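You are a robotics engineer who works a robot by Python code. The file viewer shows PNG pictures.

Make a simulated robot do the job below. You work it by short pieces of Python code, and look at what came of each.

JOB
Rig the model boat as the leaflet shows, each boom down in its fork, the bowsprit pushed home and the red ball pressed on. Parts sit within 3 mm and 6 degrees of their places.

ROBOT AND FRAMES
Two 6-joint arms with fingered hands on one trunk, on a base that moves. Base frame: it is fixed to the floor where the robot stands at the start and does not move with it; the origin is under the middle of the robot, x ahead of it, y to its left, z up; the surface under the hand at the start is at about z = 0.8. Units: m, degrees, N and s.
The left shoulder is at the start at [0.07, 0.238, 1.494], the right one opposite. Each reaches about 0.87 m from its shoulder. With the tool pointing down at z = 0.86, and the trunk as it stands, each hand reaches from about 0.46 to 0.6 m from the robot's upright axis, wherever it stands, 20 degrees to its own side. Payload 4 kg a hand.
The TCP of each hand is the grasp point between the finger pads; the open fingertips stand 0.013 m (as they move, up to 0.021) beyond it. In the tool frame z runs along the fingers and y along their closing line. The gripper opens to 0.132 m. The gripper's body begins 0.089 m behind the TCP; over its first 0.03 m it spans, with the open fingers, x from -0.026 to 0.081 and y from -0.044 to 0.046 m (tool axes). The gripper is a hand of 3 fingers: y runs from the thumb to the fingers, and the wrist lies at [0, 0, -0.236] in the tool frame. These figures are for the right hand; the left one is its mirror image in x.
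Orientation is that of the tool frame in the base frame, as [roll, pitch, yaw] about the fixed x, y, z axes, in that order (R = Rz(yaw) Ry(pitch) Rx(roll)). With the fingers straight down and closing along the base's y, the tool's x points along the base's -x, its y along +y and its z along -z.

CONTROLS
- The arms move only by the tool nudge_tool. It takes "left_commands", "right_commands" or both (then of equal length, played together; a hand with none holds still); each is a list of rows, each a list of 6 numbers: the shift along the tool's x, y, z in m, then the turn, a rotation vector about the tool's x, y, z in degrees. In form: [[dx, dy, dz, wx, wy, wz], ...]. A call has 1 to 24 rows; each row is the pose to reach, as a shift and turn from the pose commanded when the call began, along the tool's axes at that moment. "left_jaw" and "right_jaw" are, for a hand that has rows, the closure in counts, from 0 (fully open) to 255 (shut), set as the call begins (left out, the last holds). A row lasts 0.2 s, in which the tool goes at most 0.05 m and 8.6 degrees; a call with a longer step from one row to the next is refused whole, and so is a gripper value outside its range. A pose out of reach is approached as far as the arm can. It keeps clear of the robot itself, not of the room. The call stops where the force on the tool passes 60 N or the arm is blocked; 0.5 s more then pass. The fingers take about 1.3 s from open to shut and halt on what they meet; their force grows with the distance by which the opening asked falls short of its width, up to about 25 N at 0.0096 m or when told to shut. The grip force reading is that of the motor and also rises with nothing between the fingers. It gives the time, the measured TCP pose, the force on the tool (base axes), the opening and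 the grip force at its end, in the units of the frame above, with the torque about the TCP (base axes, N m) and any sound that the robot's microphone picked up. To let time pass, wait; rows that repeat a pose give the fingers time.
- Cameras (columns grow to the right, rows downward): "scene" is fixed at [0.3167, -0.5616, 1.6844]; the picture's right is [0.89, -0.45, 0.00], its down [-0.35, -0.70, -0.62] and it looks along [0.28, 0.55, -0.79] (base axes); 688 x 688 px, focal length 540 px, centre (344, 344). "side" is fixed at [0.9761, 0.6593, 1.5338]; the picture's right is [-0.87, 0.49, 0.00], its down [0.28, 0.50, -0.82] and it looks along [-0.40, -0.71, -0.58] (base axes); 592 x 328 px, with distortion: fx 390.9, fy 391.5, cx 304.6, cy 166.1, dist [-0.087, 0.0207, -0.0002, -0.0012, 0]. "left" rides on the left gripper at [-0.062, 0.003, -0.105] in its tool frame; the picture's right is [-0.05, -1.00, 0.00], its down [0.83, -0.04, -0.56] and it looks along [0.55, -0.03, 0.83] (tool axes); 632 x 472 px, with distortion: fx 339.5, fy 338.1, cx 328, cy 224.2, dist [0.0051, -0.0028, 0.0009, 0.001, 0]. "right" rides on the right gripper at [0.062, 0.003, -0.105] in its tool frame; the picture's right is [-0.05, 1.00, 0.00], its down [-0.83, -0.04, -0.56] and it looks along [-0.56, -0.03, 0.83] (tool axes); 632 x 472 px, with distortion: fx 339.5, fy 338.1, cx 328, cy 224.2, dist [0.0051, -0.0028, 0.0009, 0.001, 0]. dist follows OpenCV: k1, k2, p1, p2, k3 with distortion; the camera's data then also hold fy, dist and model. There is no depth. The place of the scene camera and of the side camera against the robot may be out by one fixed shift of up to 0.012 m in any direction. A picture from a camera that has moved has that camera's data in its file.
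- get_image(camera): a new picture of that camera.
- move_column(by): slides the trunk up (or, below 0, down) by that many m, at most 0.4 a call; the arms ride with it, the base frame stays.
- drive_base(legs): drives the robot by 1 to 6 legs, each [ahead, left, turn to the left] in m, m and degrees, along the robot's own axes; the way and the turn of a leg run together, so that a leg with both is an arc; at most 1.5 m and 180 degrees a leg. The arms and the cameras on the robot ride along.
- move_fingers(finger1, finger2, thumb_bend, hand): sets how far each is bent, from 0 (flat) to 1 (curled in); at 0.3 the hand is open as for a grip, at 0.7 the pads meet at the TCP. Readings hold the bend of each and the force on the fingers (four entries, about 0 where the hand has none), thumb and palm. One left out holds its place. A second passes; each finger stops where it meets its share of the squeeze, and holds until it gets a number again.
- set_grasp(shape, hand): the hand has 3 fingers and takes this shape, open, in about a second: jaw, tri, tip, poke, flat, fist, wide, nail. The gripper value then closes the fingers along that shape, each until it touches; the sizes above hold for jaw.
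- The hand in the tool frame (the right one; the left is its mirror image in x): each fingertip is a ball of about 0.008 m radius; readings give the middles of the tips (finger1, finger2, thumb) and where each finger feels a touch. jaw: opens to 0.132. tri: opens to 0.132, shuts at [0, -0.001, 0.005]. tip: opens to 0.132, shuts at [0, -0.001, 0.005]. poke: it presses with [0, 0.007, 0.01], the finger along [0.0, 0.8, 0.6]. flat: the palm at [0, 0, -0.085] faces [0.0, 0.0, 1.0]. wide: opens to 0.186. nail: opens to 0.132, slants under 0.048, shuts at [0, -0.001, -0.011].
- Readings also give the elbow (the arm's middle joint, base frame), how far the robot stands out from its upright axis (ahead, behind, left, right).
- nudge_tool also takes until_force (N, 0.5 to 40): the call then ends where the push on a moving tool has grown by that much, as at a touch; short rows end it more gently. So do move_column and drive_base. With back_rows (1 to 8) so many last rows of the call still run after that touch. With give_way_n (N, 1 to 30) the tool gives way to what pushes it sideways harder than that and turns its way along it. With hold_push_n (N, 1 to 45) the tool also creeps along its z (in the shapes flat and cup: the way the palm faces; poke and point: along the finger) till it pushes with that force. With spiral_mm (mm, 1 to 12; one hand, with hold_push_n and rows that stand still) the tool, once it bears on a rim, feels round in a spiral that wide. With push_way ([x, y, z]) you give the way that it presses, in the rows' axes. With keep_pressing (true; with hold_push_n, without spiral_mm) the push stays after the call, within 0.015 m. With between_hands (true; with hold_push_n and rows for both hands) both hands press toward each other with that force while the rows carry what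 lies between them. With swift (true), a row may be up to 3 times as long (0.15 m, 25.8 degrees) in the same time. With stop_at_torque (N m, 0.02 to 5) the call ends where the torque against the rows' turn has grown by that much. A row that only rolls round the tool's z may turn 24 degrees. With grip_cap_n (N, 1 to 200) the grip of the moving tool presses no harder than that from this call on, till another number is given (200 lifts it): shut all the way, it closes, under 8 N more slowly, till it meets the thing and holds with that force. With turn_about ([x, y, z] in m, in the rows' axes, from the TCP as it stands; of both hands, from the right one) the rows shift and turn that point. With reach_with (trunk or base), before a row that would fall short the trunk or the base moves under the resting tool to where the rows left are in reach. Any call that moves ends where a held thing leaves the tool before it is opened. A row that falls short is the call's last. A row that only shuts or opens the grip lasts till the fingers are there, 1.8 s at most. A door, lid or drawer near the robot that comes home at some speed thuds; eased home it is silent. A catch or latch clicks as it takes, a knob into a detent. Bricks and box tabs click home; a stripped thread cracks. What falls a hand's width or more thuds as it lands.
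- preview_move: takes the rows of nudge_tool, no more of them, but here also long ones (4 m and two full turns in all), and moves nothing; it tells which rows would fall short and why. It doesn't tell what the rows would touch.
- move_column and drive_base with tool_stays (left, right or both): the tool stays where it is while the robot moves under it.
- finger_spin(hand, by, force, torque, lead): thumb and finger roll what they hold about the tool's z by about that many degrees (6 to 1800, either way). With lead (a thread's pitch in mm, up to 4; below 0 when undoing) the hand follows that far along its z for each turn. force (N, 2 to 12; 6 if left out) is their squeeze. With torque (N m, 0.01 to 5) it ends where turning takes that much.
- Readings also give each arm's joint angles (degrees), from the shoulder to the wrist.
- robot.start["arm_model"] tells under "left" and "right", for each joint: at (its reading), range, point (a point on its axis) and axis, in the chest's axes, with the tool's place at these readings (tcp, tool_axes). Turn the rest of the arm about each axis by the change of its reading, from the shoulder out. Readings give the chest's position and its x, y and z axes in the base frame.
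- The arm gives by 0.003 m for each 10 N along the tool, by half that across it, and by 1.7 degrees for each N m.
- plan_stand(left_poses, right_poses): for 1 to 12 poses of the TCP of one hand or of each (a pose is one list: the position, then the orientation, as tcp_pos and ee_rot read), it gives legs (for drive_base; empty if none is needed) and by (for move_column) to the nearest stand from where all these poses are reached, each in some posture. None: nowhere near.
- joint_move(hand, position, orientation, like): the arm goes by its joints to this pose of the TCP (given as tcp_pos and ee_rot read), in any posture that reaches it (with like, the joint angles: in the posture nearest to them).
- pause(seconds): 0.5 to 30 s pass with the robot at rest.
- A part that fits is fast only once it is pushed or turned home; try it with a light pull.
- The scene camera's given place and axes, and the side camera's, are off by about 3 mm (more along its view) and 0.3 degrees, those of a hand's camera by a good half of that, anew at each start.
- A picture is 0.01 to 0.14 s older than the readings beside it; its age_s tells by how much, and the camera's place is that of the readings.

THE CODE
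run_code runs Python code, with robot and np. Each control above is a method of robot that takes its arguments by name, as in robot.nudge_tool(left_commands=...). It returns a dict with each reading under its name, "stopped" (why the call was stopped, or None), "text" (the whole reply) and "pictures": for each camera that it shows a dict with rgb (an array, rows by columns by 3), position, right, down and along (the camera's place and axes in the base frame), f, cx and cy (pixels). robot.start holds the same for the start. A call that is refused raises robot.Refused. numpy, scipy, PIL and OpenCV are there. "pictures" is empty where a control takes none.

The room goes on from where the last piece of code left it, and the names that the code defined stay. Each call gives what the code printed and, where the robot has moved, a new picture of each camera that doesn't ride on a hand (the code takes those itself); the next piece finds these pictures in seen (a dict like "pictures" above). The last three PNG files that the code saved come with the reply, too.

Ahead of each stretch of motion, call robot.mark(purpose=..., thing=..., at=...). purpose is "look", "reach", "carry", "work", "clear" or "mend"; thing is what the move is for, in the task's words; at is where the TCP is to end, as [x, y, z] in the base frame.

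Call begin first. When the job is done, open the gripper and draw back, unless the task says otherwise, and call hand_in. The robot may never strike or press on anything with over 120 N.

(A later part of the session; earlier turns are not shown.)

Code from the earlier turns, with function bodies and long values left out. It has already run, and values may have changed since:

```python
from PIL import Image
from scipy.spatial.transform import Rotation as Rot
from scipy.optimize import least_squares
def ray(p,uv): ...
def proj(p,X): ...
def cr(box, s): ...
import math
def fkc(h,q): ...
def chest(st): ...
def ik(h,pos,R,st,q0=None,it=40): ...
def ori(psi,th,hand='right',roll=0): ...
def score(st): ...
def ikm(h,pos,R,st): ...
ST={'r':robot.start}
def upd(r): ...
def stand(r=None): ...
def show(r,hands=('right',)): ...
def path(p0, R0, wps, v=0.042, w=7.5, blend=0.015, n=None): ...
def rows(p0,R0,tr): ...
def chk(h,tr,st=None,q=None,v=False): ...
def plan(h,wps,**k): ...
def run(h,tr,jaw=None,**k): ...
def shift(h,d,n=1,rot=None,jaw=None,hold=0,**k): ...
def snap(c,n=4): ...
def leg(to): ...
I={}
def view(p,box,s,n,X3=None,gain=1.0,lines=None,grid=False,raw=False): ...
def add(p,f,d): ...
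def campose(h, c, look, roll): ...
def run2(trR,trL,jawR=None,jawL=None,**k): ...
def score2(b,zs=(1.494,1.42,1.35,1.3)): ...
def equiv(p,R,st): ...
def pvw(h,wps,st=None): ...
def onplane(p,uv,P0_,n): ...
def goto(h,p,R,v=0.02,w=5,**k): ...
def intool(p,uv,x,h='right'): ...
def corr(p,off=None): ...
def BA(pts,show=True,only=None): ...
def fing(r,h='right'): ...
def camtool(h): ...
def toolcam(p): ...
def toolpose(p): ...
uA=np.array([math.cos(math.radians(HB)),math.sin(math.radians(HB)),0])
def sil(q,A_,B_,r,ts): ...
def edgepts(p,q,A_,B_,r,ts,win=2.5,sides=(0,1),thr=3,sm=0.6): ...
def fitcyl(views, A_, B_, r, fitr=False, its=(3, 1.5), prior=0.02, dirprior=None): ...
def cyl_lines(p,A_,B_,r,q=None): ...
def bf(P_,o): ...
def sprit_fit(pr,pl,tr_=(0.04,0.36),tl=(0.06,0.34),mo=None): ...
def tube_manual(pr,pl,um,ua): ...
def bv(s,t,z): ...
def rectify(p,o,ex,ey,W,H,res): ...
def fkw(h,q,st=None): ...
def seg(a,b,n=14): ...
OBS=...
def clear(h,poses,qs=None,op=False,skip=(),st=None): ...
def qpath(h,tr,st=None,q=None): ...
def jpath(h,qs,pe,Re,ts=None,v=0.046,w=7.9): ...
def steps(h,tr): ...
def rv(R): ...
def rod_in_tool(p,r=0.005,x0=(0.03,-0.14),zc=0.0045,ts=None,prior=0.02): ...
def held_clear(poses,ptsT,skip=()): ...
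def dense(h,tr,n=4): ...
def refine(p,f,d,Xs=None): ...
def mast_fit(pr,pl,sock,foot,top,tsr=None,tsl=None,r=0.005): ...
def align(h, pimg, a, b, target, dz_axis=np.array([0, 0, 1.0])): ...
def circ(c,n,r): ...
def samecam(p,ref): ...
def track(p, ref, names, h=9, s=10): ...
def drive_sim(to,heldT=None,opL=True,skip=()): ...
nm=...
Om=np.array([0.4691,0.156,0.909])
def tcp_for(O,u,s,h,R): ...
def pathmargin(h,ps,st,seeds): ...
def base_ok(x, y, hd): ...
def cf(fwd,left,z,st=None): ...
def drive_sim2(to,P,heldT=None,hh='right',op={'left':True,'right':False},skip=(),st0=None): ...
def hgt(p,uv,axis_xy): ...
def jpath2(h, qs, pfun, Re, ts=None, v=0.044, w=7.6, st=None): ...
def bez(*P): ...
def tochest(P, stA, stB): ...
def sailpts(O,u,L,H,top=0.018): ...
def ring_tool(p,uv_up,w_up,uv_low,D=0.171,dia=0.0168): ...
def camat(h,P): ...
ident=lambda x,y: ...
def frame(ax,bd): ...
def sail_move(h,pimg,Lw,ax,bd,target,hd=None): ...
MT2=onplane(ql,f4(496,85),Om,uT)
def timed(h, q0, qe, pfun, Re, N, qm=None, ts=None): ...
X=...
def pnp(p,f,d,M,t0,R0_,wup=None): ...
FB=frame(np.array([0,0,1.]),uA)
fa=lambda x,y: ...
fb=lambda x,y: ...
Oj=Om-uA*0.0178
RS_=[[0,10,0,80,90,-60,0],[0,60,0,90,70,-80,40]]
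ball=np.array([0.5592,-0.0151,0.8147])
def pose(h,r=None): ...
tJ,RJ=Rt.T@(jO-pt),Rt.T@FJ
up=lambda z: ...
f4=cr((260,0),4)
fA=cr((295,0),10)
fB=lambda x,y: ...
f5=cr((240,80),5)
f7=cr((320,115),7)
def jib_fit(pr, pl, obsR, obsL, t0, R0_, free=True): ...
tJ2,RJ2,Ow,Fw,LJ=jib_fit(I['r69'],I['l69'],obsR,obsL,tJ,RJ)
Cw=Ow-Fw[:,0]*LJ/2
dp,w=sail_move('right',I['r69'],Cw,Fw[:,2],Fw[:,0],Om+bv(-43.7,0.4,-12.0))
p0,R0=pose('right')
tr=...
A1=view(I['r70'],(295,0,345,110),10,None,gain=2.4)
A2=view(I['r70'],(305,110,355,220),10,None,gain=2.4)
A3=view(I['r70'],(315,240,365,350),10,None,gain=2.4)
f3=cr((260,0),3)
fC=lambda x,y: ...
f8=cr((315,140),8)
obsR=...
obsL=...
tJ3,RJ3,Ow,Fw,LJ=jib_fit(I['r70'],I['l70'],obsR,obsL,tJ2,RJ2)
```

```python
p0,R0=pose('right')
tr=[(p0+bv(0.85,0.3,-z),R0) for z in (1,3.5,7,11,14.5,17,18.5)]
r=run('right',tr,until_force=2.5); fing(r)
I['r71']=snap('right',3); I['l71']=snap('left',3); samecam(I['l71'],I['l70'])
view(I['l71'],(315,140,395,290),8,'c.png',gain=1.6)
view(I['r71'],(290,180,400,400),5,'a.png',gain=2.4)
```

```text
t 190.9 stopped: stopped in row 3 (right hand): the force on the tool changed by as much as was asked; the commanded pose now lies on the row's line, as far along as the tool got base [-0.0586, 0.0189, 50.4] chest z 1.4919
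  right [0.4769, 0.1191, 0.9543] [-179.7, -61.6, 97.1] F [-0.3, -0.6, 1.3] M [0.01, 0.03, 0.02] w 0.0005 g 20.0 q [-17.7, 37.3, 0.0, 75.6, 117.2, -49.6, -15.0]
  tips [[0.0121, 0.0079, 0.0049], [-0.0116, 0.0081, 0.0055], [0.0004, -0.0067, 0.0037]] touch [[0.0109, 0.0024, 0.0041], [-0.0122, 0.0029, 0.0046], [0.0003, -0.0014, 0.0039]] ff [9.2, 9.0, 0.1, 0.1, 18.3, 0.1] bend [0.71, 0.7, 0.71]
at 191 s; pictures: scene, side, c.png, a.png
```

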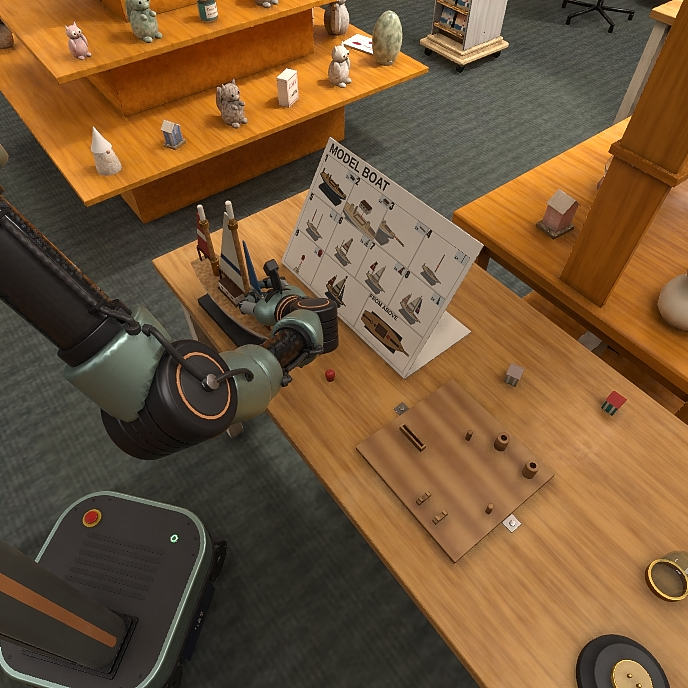

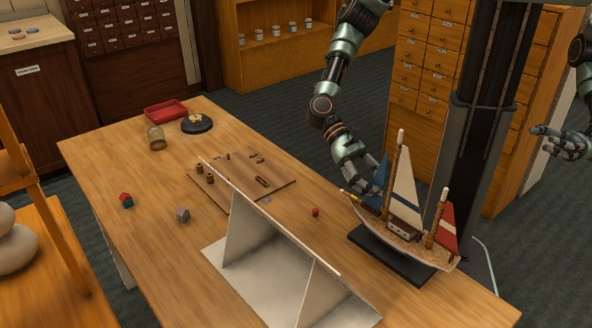

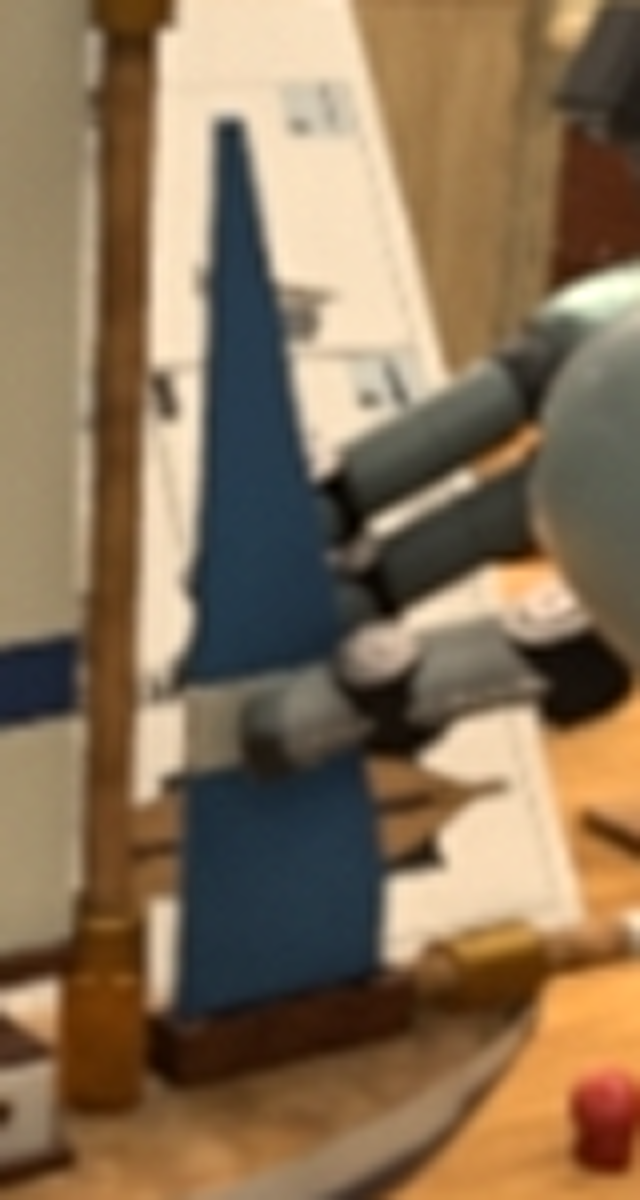

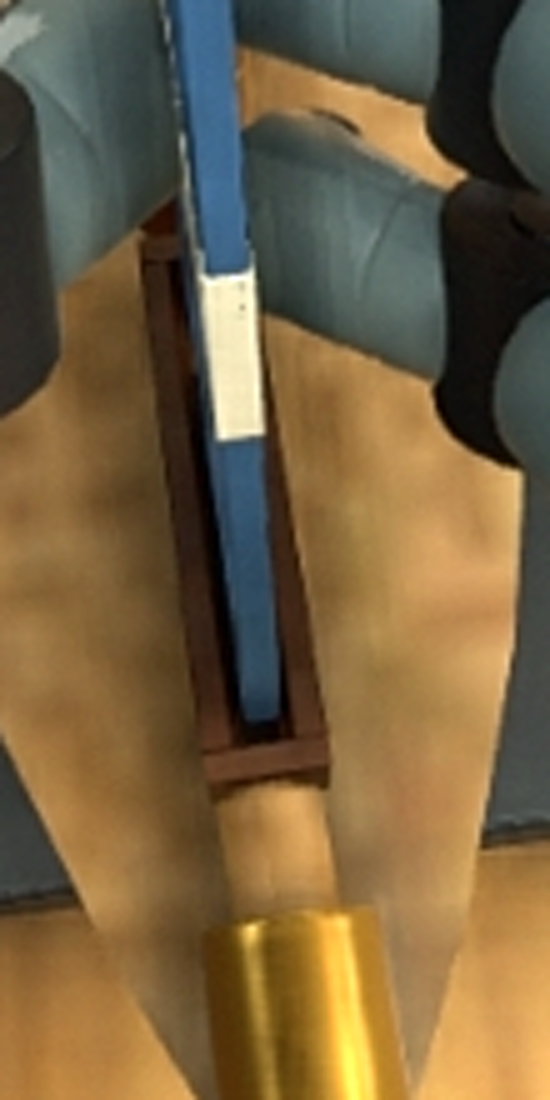

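```python
p0,R0=pose('right')
tr=[(p0+bv(-0.95,-0.1,-z),R0) for z in (-0.5,0.5,3,6.5,10,12.5,14)]
r=run('right',tr,until_force=2.5); fing(r)
I['r72']=snap('right',3); I['l72']=snap('left',3); samecam(I['l72'],I['l70'])
view(I['l72'],(315,140,395,290),8,'c.png',gain=1.6)
view(I['r72'],(290,180,400,400),5,'a.png',gain=2.4)
```

```text
t 192.4 stopped: stopped in row 5 (right hand): the force on the tool changed by as much as was asked; the commanded pose now lies on the row's line, as far along as the tool got base [-0.0586, 0.0189, 50.4] chest z 1.4919
  right [0.479, 0.1182, 0.9527] [-179.7, -61.6, 97.1] F [0.0, 0.8, -0.2] M [0.03, -0.04, 0.02] w 0.0004 g 20.1 q [-17.7, 37.3, 0.0, 75.2, 117.4, -49.8, -15.4]
  tips [[0.0121, 0.0079, 0.0049], [-0.0126, 0.0086, 0.0035], [0.0004, -0.0067, 0.0037]] touch [[0.0113, 0.0015, 0.0035], [-0.0127, 0.0018, 0.0042], [0.0001, -0.0009, 0.0041]] ff [8.9, 9.2, 0.0, 0.0, 18.1, 0.1] bend [0.71, 0.7, 0.71]
at 192 s; pictures: scene, side, c.png, a.png
```

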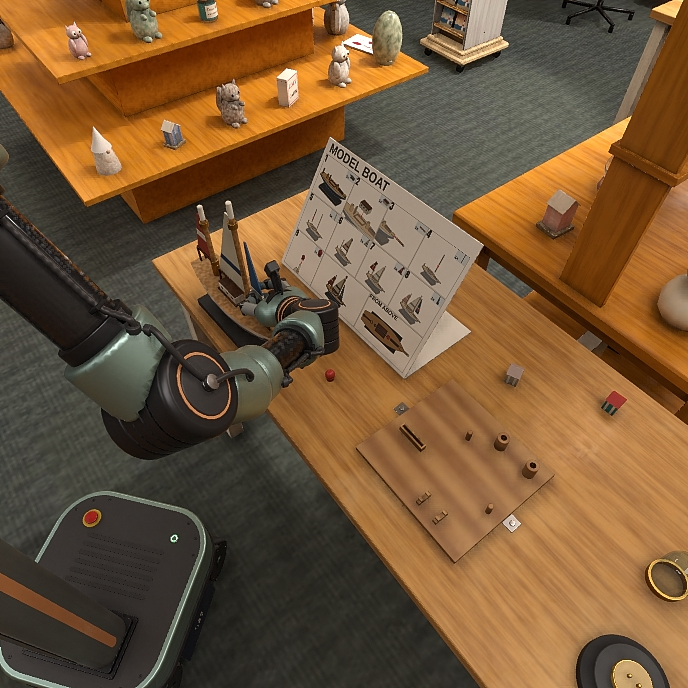

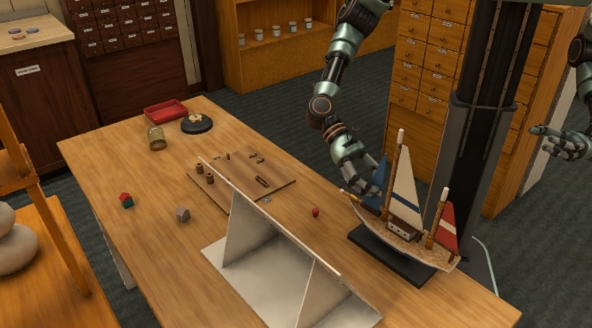

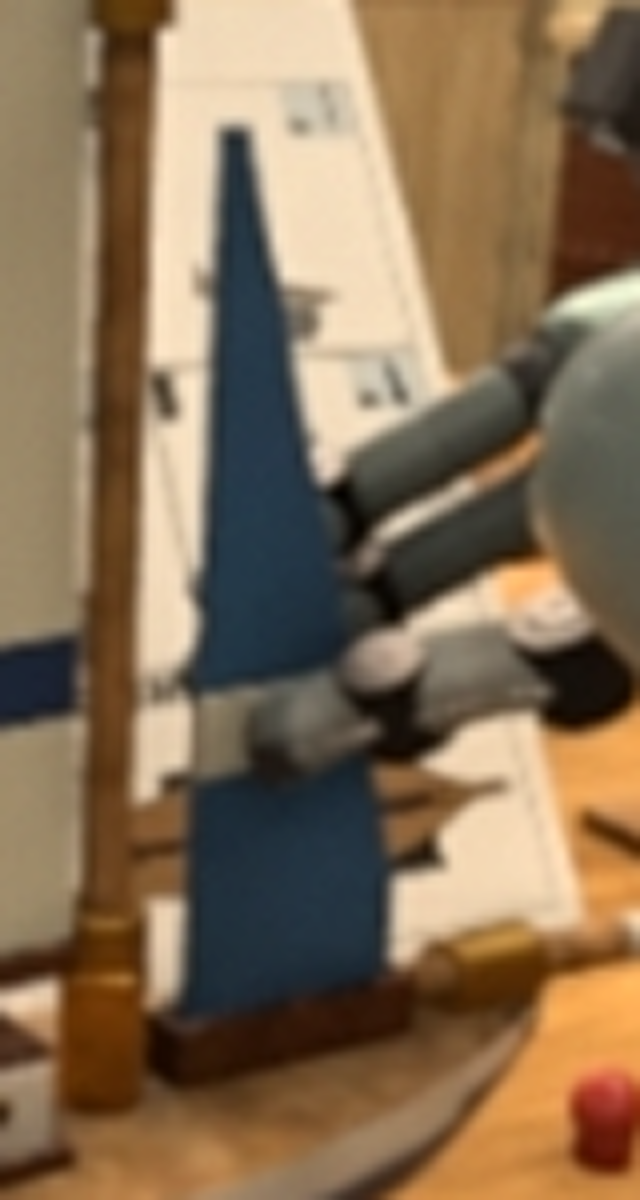

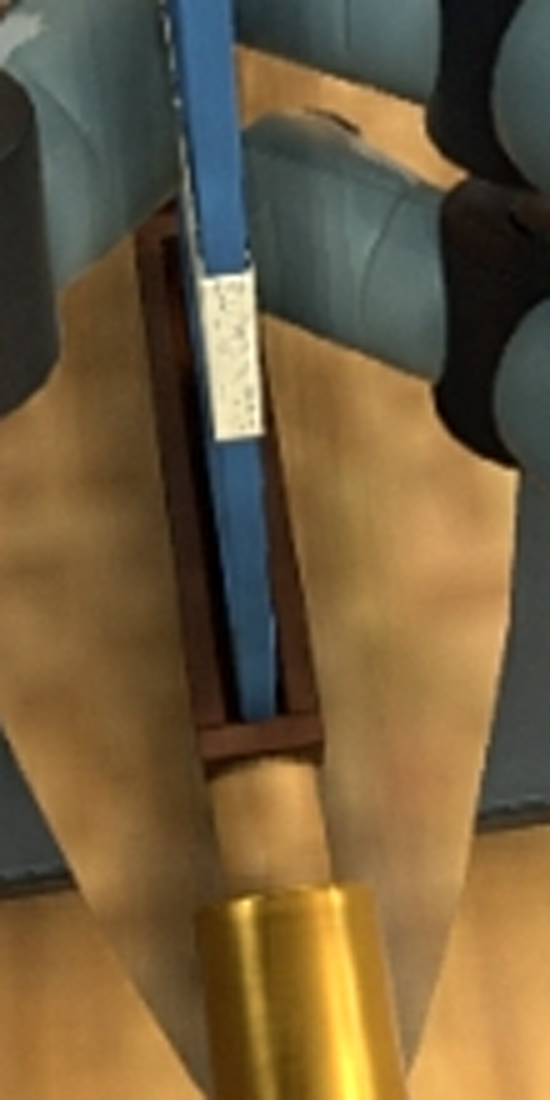

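```python
ims=[view(I[k],(326,305,362,345),16,None,gain=3.2) for k in ('r70','r71','r72')]
Image.fromarray(np.hstack(ims)).save('a.png')
ims=[view(I[k],(312,215,342,255),16,None,gain=3.2) for k in ('r70','r71','r72')]
Image.fromarray(np.hstack(ims)).save('b.png')
ims=[view(I[k],(328,250,372,280),14,None,gain=2.4) for k in ('l70','l71','l72')]
Image.fromarray(np.hstack(ims)).save('c.png')
```

```text
at 192 s; pictures: a.png, b.png, c.png
```

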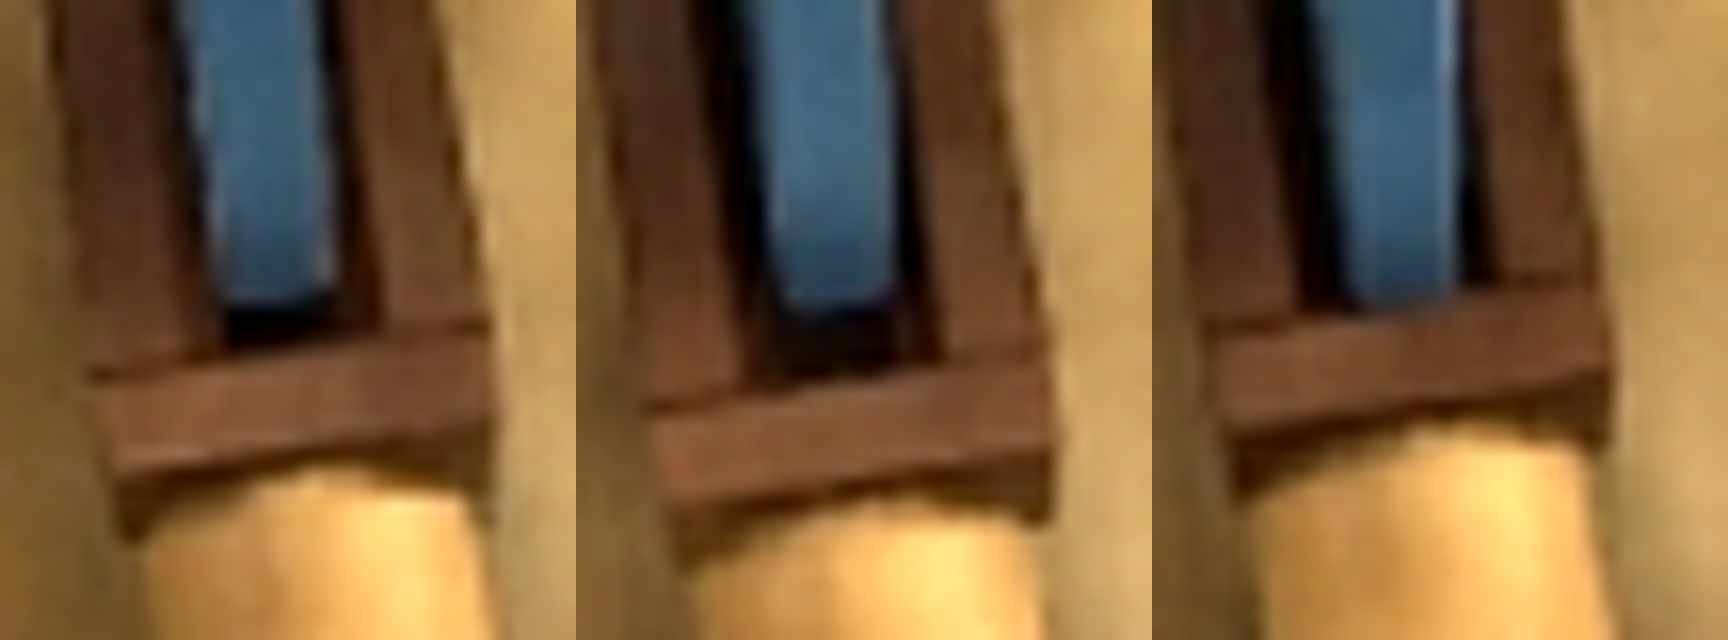

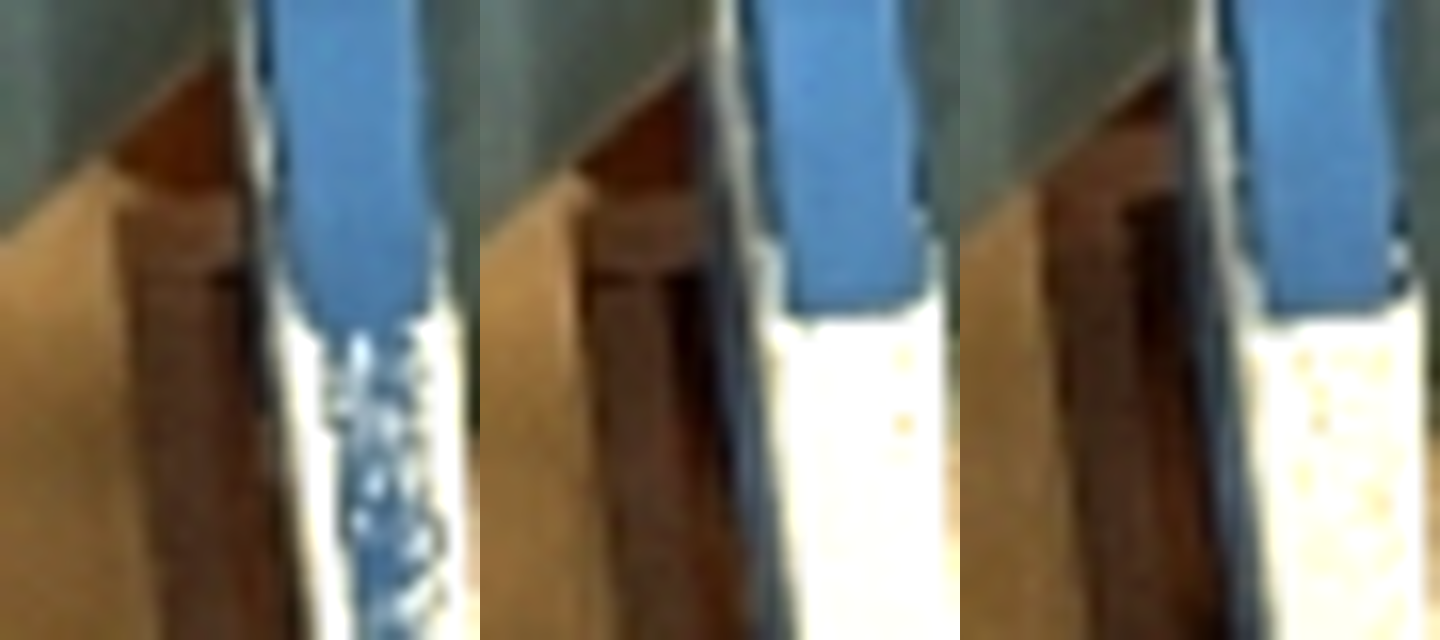

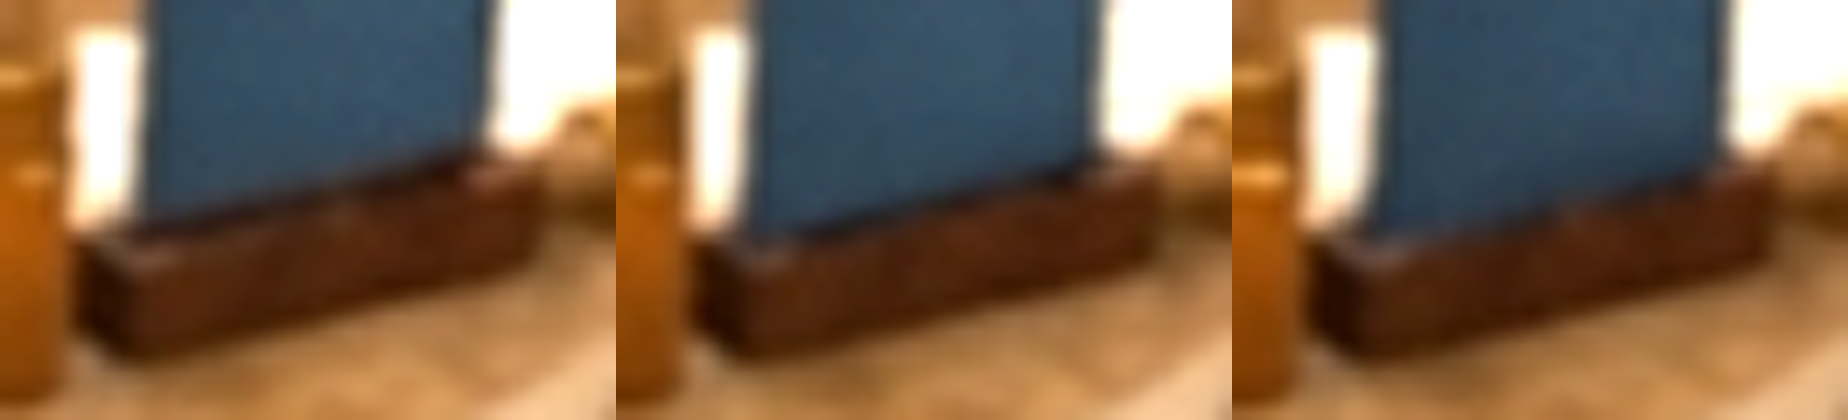

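```python
p0,R0=pose('right')
tr=[(p0+bv(0.6,-0.1,-z),R0) for z in (0.0,0.8,3,6,9,11.5,13)]
r=run('right',tr,until_force=3); fing(r)
I['r73']=snap('right',3); I['l73']=snap('left',3); samecam(I['l73'],I['l70'])
view(I['l73'],(315,140,395,290),8,'c.png',gain=1.6)
view(I['r73'],(290,180,400,400),5,'a.png',gain=2.4)
```

```text
t 194.6 stopped: stopped in row 7 (right hand): the force on the tool changed by as much as was asked; the commanded pose now lies on the row's line, as far along as the tool got base [-0.0586, 0.0189, 50.4] chest z 1.4919
  right [0.4773, 0.118, 0.9422] [-179.7, -61.6, 97.1] F [0.1, -0.7, 1.8] M [-0.03, 0.0, 0.01] w 0.0001 g 20.3 q [-16.1, 35.7, 0.0, 72.1, 116.8, -51.1, -17.3]
  tips [[0.0121, 0.0079, 0.0049], [-0.0126, 0.0086, 0.0035], [0.0004, -0.0067, 0.0037]] touch [[0.0102, 0.0011, 0.0042], [-0.0125, 0.0017, 0.0042], [0.0, -0.0007, 0.0043]] ff [9.3, 9.3, 0.0, 0.1, 18.6, 0.0] bend [0.71, 0.7, 0.71]
at 195 s; pictures: scene, side, c.png, a.png
```

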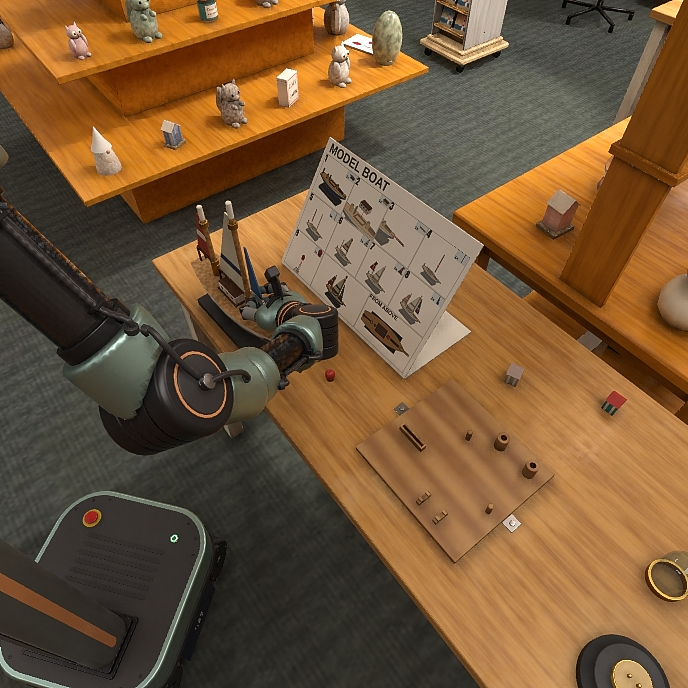

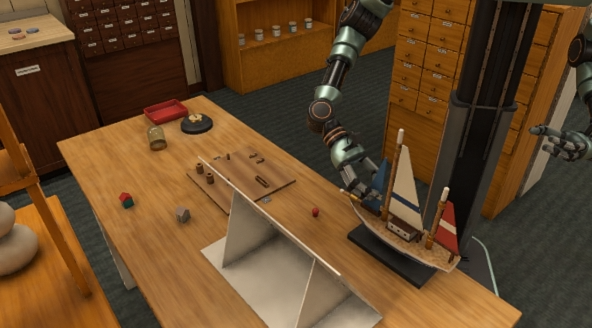

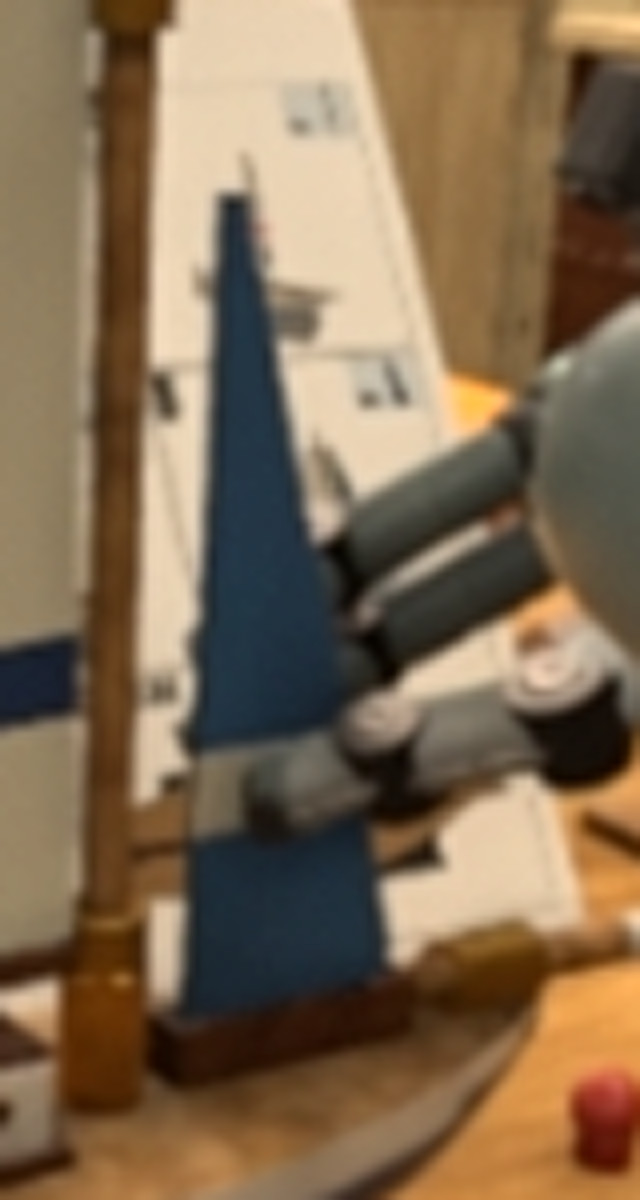

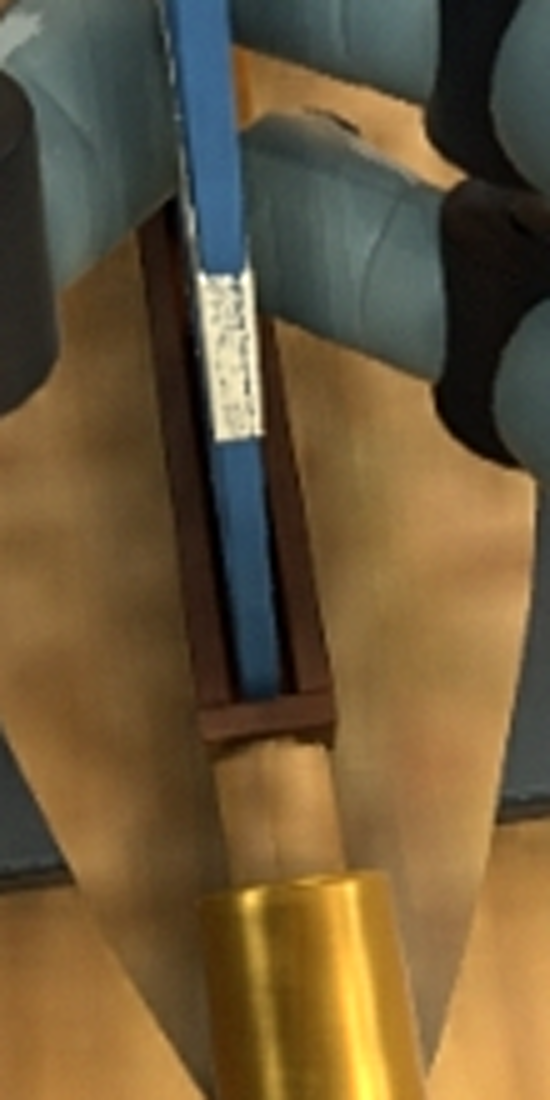

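```python
OBS['jib']=Oj+np.array([[s,0,h] for h in np.linspace(0,0.17,18) for s in np.linspace(0,-0.05+max(0,h-0.014)*0.288,6)])@FB.T
OBS['sprit']=seg(Om+bv(-72,0,-20),Om+bv(-142,0,-22),12); OBS['mainsail']=sailpts(Om,uA,0.105,0.191)+np.array([0,0,0])
print(bf(ball,Om))
for th in (62,68,74):
  for psi in (90,100,110,120):
    R=ori(psi,th); pgb=ball+np.array([0,0,0.001])-R@np.array([0,0,0.0045])
    a=pathmargin('right',[(pgb+np.array([0,0,0.08]),R),(pgb,R)],stand(),RS_)
    b=pathmargin('right',[(MT2+np.array([0,0,0.04]),R),(MT2+np.array([0,0,0.005]),R)],stand(),RS_)
    print(th,psi,round(a[0]),a[2],round(b[0]),b[1],end=' '); clear('right',[(pgb,R),(pgb+np.array([0,0,0.03]),R),(pgb+np.array([0,0,0.06]),R)],skip=('ball',))
```

```text
[-187.19   48.52  -94.3 ]
62 90 22 [ -4.  37.   0.  47.  84. -49.  -3.] 18 [-10.  68.   0. 126.  70. -67.  83.]   clear mm {'boat': (28, 2, 3), 'sprit': (32, 2, 3), 'table': (-4, 0, 0)}
62 100 13 [  3.  36.   0.  38.  82. -56. -16.] 22 [ -7.  65.   0. 122.  75. -71.  68.]   clear mm {'leaf': (67, 0, 5), 'boat': (34, 2, 3), 'sprit': (38, 2, 3), 'table': (-4, 0, 0)}
62 110 1 [ 11.  36.   0.  26.  79. -61. -30.] 26 [ -3.  61.   0. 118.  78. -78.  55.]   clear mm {'leaf': (62, 0, 5), 'boat': (41, 2, 3), 'sprit': (44, 2, 3), 'table': (-4, 0, 0)}
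62 120 -99 None 28 [  2.  55.   0. 114.  80. -87.  43.]   clear mm {'leaf': (58, 0, 5), 'boat': (47, 2, 3), 'sprit': (50, 2, 3), 'table': (-4, 0, 0)}
68 90 27 [ -4.  36.   0.  52.  72. -50.   8.] 19 [ -0.  54.   0. 125.  63. -88.  80.]   clear mm {'boat': (26, 2, 3), 'sprit': (30, 2, 3), 'table': (-4, 0, 0)}
68 100 21 [  0.  36.   0.  46.  72. -55.  -4.] 22 [  1.  53.   0. 122.  67. -89.  68.]   clear mm {'leaf': (69, 0, 5), 'boat': (32, 2, 3), 'sprit': (36, 2, 3), 'table': (-4, 0, 0)}
68 110 15 [  5.  36.   0.  40.  70. -59. -17.] 22 [  4.  51.   0. 118.  69. -93.  56.]   clear mm {'leaf': (64, 0, 5), 'boat': (39, 2, 3), 'sprit': (42, 2, 3), 'table': (-4, 0, 0)}
68 120 7 [ 11.  35.   0.  32.  67. -63. -29.] 17 [  7.  49.   0. 115.  71. -98.  45.]   clear mm {'leaf': (62, 0, 5), 'boat': (45, 2, 3), 'sprit': (48, 2, 3), 'table': (-4, 0, 0)}
74 90 30 [ -4.  35.   0.  55.  60. -53.  18.] 11 [   6.   43.    0.  123.   55. -104.   77.]   clear mm {'boat': (23, 1, 6), 'sprit': (27, 1, 6), 'table': (-4, 0, 0)}
74 100 26 [ -1.  35.   0.  51.  61. -56.   5.] 11 [   8.   43.    0.  121.   58. -104.   66.]   clear mm {'boat': (31, 2, 3), 'sprit': (34, 2, 3), 'table': (-4, 0, 0)}
74 110 22 [  3.  35.   0.  47.  61. -59.  -6.] 9 [   9.   43.    0.  118.   60. -106.   56.]   clear mm {'leaf': (66, 0, 5), 'boat': (37, 2, 3), 'sprit': (40, 2, 3), 'table': (-4, 0, 0)}
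74 120 18 [  6.  34.   0.  43.  59. -62. -18.] 6 [  11.   41.    0.  116.   61. -109.   45.]   clear mm {'leaf': (64, 0, 5), 'boat': (39, 0, 8), 'sprit': (46, 0, 8), 'table': (-4, 0, 0)}
at 195 s; pictures: none, as the robot has not moved
```

```python
TH4=66; Rg=ori(100,TH4); pgb=ball+np.array([0,0,0.0008])-Rg@np.array([0,0,0.0045])
p0,R0=pose('right'); preB=pgb-Rg[:,2]*0.045
w1=p0-uA*0.055+np.array([0,0,0.018]); w2=Om+bv(-150,35,50)
tr=[(p0,R0)]+plan('right',[(w1,R0),(w2,ori(100,55)),(preB,Rg)],v=0.035,w=7,blend=0.012)
qs=qpath('right',tr); chk('right',tr); steps('right',tr); clear('right',tr[3:],qs[3:],skip=('ball',)); print(pvw('right',tr)); print([(bf(p,Om).round().tolist(),round(math.degrees(math.asin(-R[2,2])))) for p,R in tr])
```

```text
right 12 margins [45, 43, 36, 38, 41, 41, 42, 44, 48, 42, 36, 33] maxstep 8 q end [ -9.  43.   0.  58.  80. -56.  -0.] elbow [ 0.3336 -0.2199  1.2552] wrist [ 0.5794 -0.1296  1.0767]
max step 0.0317 6.34 6.34
  clear mm {'jib': (31, 0, 0), 'boat': (34, 5, 3), 'sprit': (39, 6, 3), 'table': (36, 8, 0)}
every row is in reach
[([-39.0, -1.0, 33.0], 28), ([-54.0, -1.0, 38.0], 28), ([-83.0, -0.0, 48.0], 28), ([-103.0, 5.0, 51.0], 33), ([-116.0, 13.0, 51.0], 39), ([-129.0, 22.0, 50.0], 45), ([-143.0, 30.0, 50.0], 52), ([-157.0, 36.0, 37.0], 56), ([-173.0, 40.0, 10.0], 59), ([-189.0, 43.0, -17.0], 62), ([-202.0, 46.0, -39.0], 65), ([-207.0, 47.0, -48.0], 66)]
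at 195 s; pictures: scene, side
```

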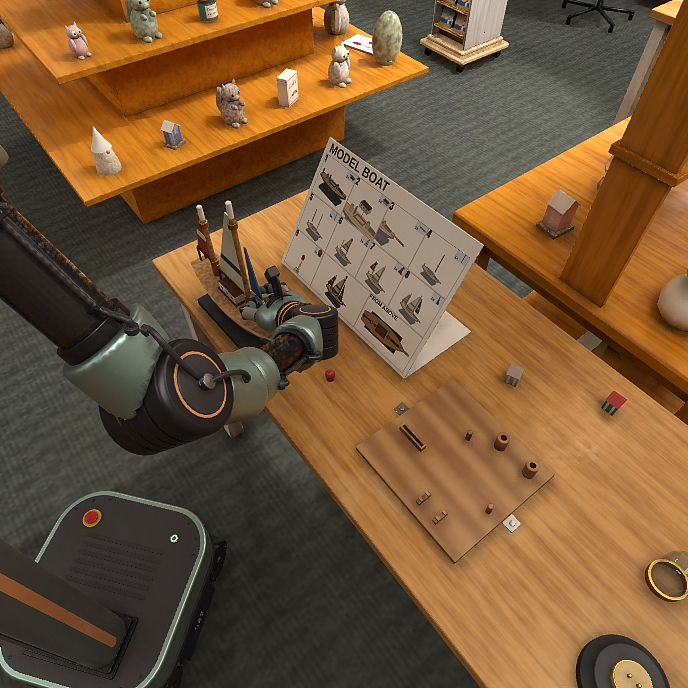

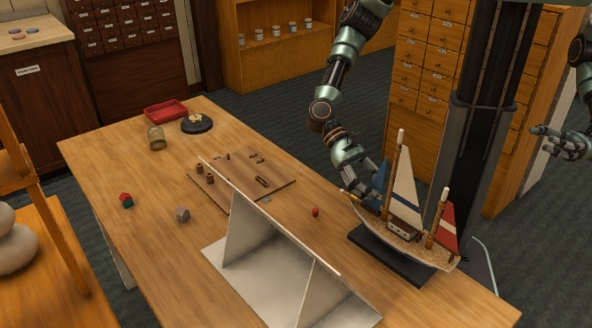

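```python
w1=p0-uA*0.06+np.array([0,0,0.018])
robot.mark(purpose='clear',thing='jib',at=w1.round(3).tolist())
r=run('right',[(p0,R0)]+plan('right',[(w1,R0)],v=0.03),jaw=178)
I['r74']=snap('right',3); I['l74']=snap('left',3); samecam(I['l74'],I['l70'])
view(I['r74'],(250,0,420,400),3,'a.png',gain=2.0)
view(I['l74'],(240,80,420,330),5,'b.png',gain=1.4)
tr=plan('right',[(Om+bv(-150,35,50),ori(100,55)),(preB,Rg)],v=0.035,w=7,blend=0.012)
clear('right',dense('right',tr),skip=('ball',))
robot.mark(purpose='reach',thing='red ball',at=pgb.round(3).tolist())
r=run('right',tr)
I['r75']=snap('right',3); I['l75']=snap('left',3); samecam(I['l75'],I['l70'])
view(I['r75'],(200,0,460,300),4,'c.png',[ball],gain=1.8)
```

```text
t 197.0 stopped: None base [-0.0586, 0.0189, 50.4] chest z 1.492
  right [0.4915, 0.058, 0.9596] [-179.6, -61.7, 97.2] F [-0.5, -0.9, 1.0] M [-0.02, -0.02, -0.03] w 0.0398 g 0.1 q [-23.0, 44.1, 0.0, 72.5, 130.1, -52.4, -23.7]
  clear mm {'jib': (30, 0, 0), 'boat': (31, 25, 3), 'sprit': (38, 26, 3), 'table': (36, 35, 0)}
t 199.4 stopped: None base [-0.0586, 0.0189, 50.4] chest z 1.492
  right [0.5606, -0.0329, 0.8616] [-179.8, -24.2, 99.8] F [0.4, -0.3, 0.0] M [0.0, 0.01, 0.04] w 0.0398 g 0.0 q [-8.9, 42.4, 0.0, 59.3, 78.8, -55.7, 1.6]
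at 199 s; pictures: scene, side, a.png, b.png, c.png
```

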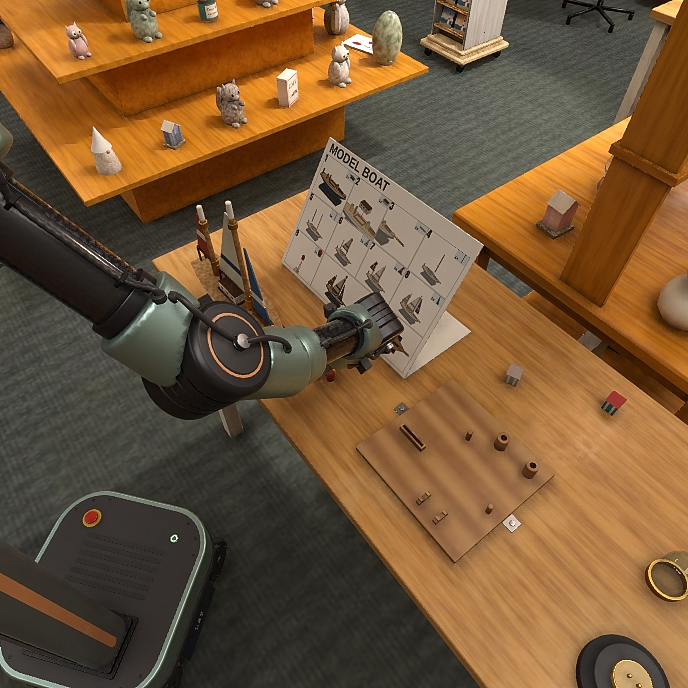

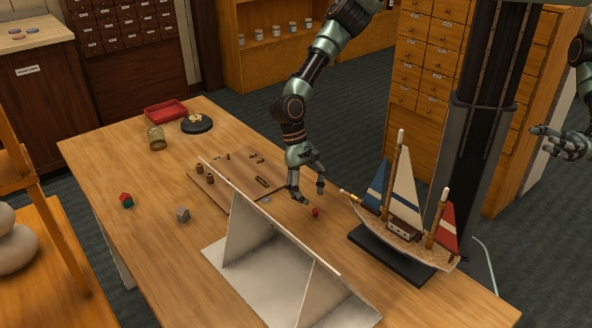

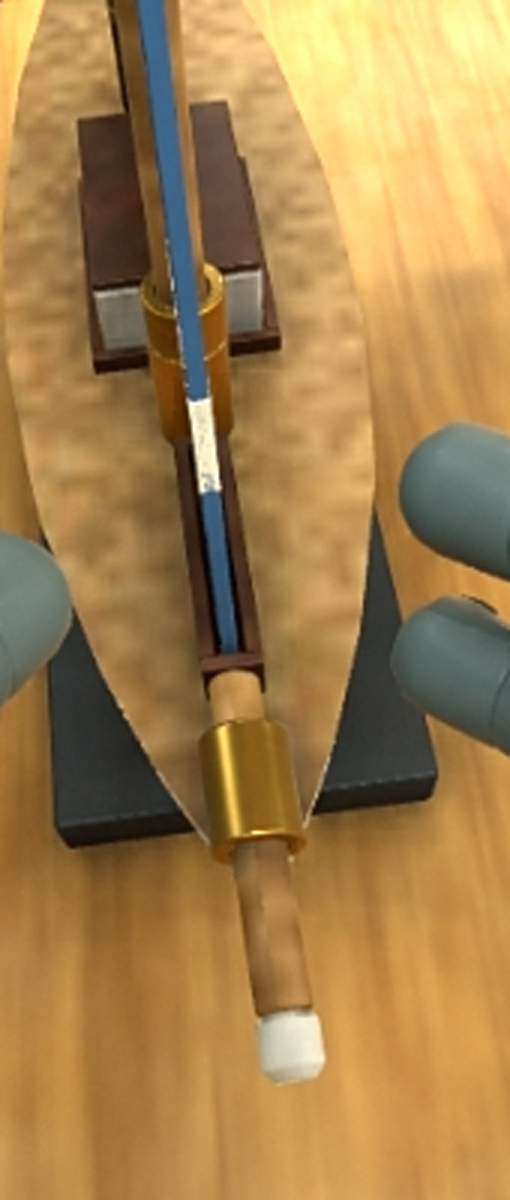

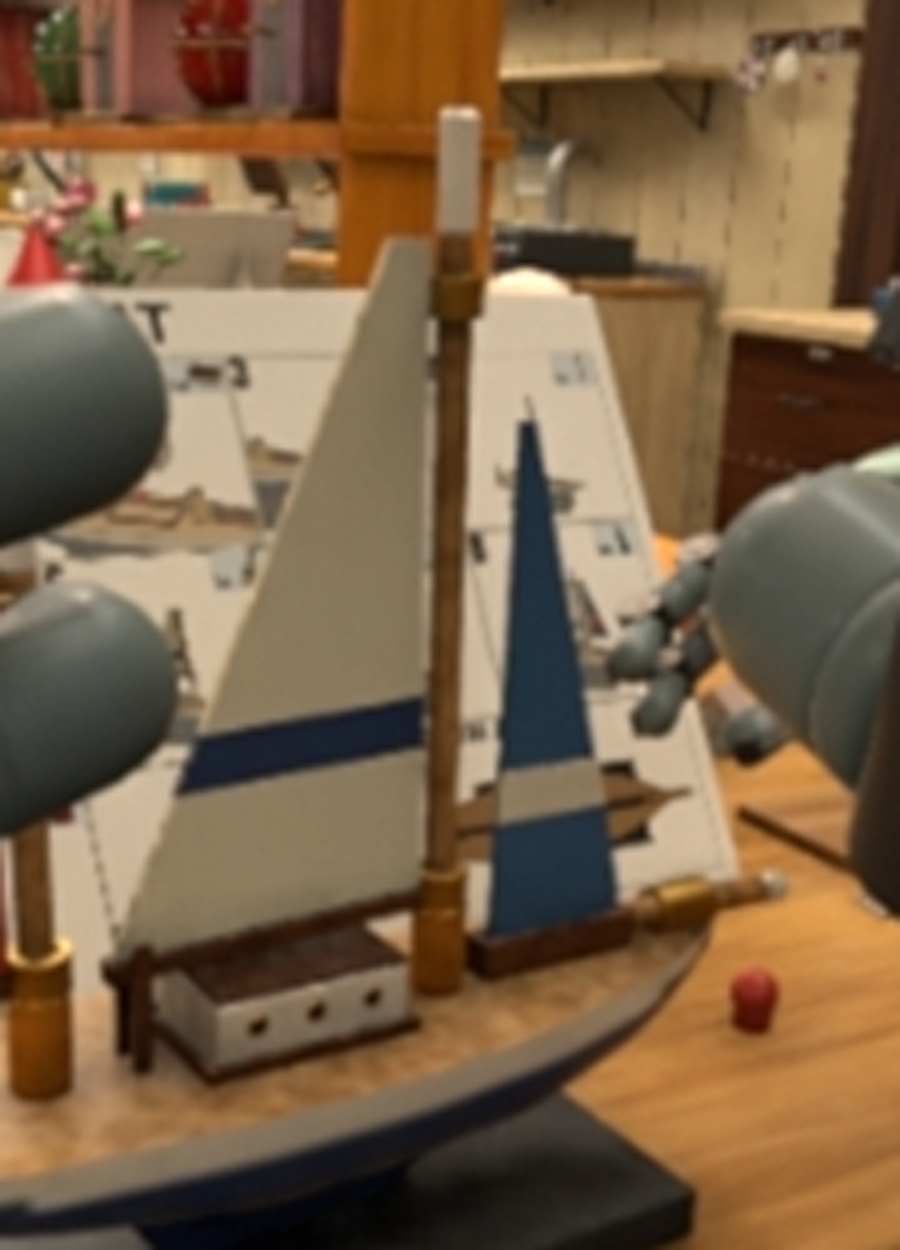

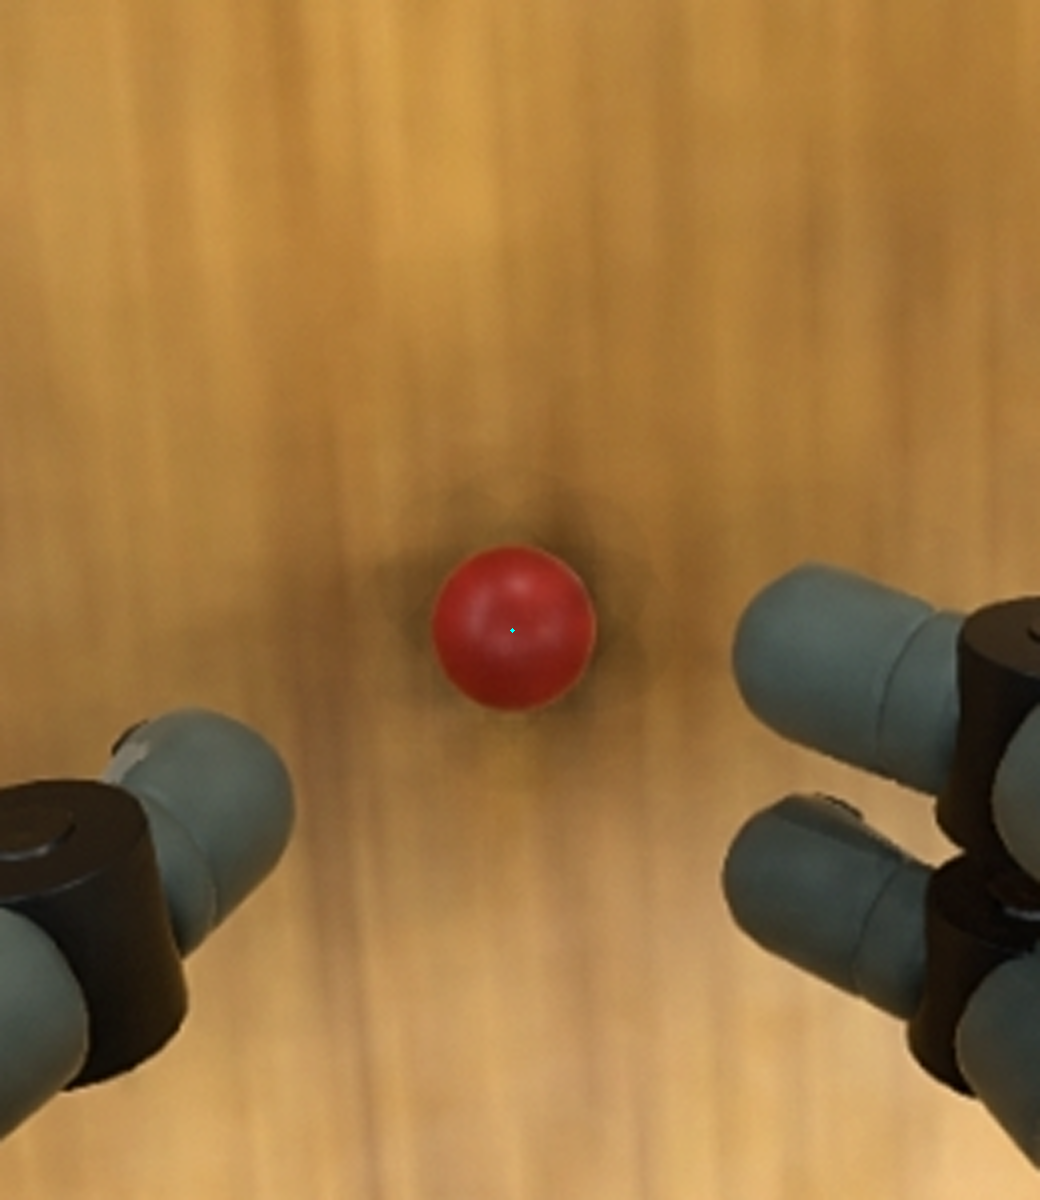

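```python
import inspect
fing(ST['r'])
Image.fromarray(I['r75']['rgb']).resize((1264,944),Image.LANCZOS).save('a.png')
Image.fromarray(I['l75']['rgb']).resize((1264,944),Image.LANCZOS).save('b.png')
print(pose('right'))
```

```text
  tips [[0.0115, 0.0283, 0.0061], [-0.0116, 0.0284, 0.0047], [0.0, -0.0295, 0.0033]] touch None ff [0.0, 0.1, 0.0, 0.0, 0.0, 0.0] bend [0.58, 0.58, 0.58]
(array([ 0.5606, -0.0329,  0.8616]), array([[-0.1553,  0.9852, -0.0732],
       [ 0.8988,  0.1716,  0.4033],
       [ 0.4099, -0.0032, -0.9121]]))
at 199 s; pictures: a.png, b.png
```

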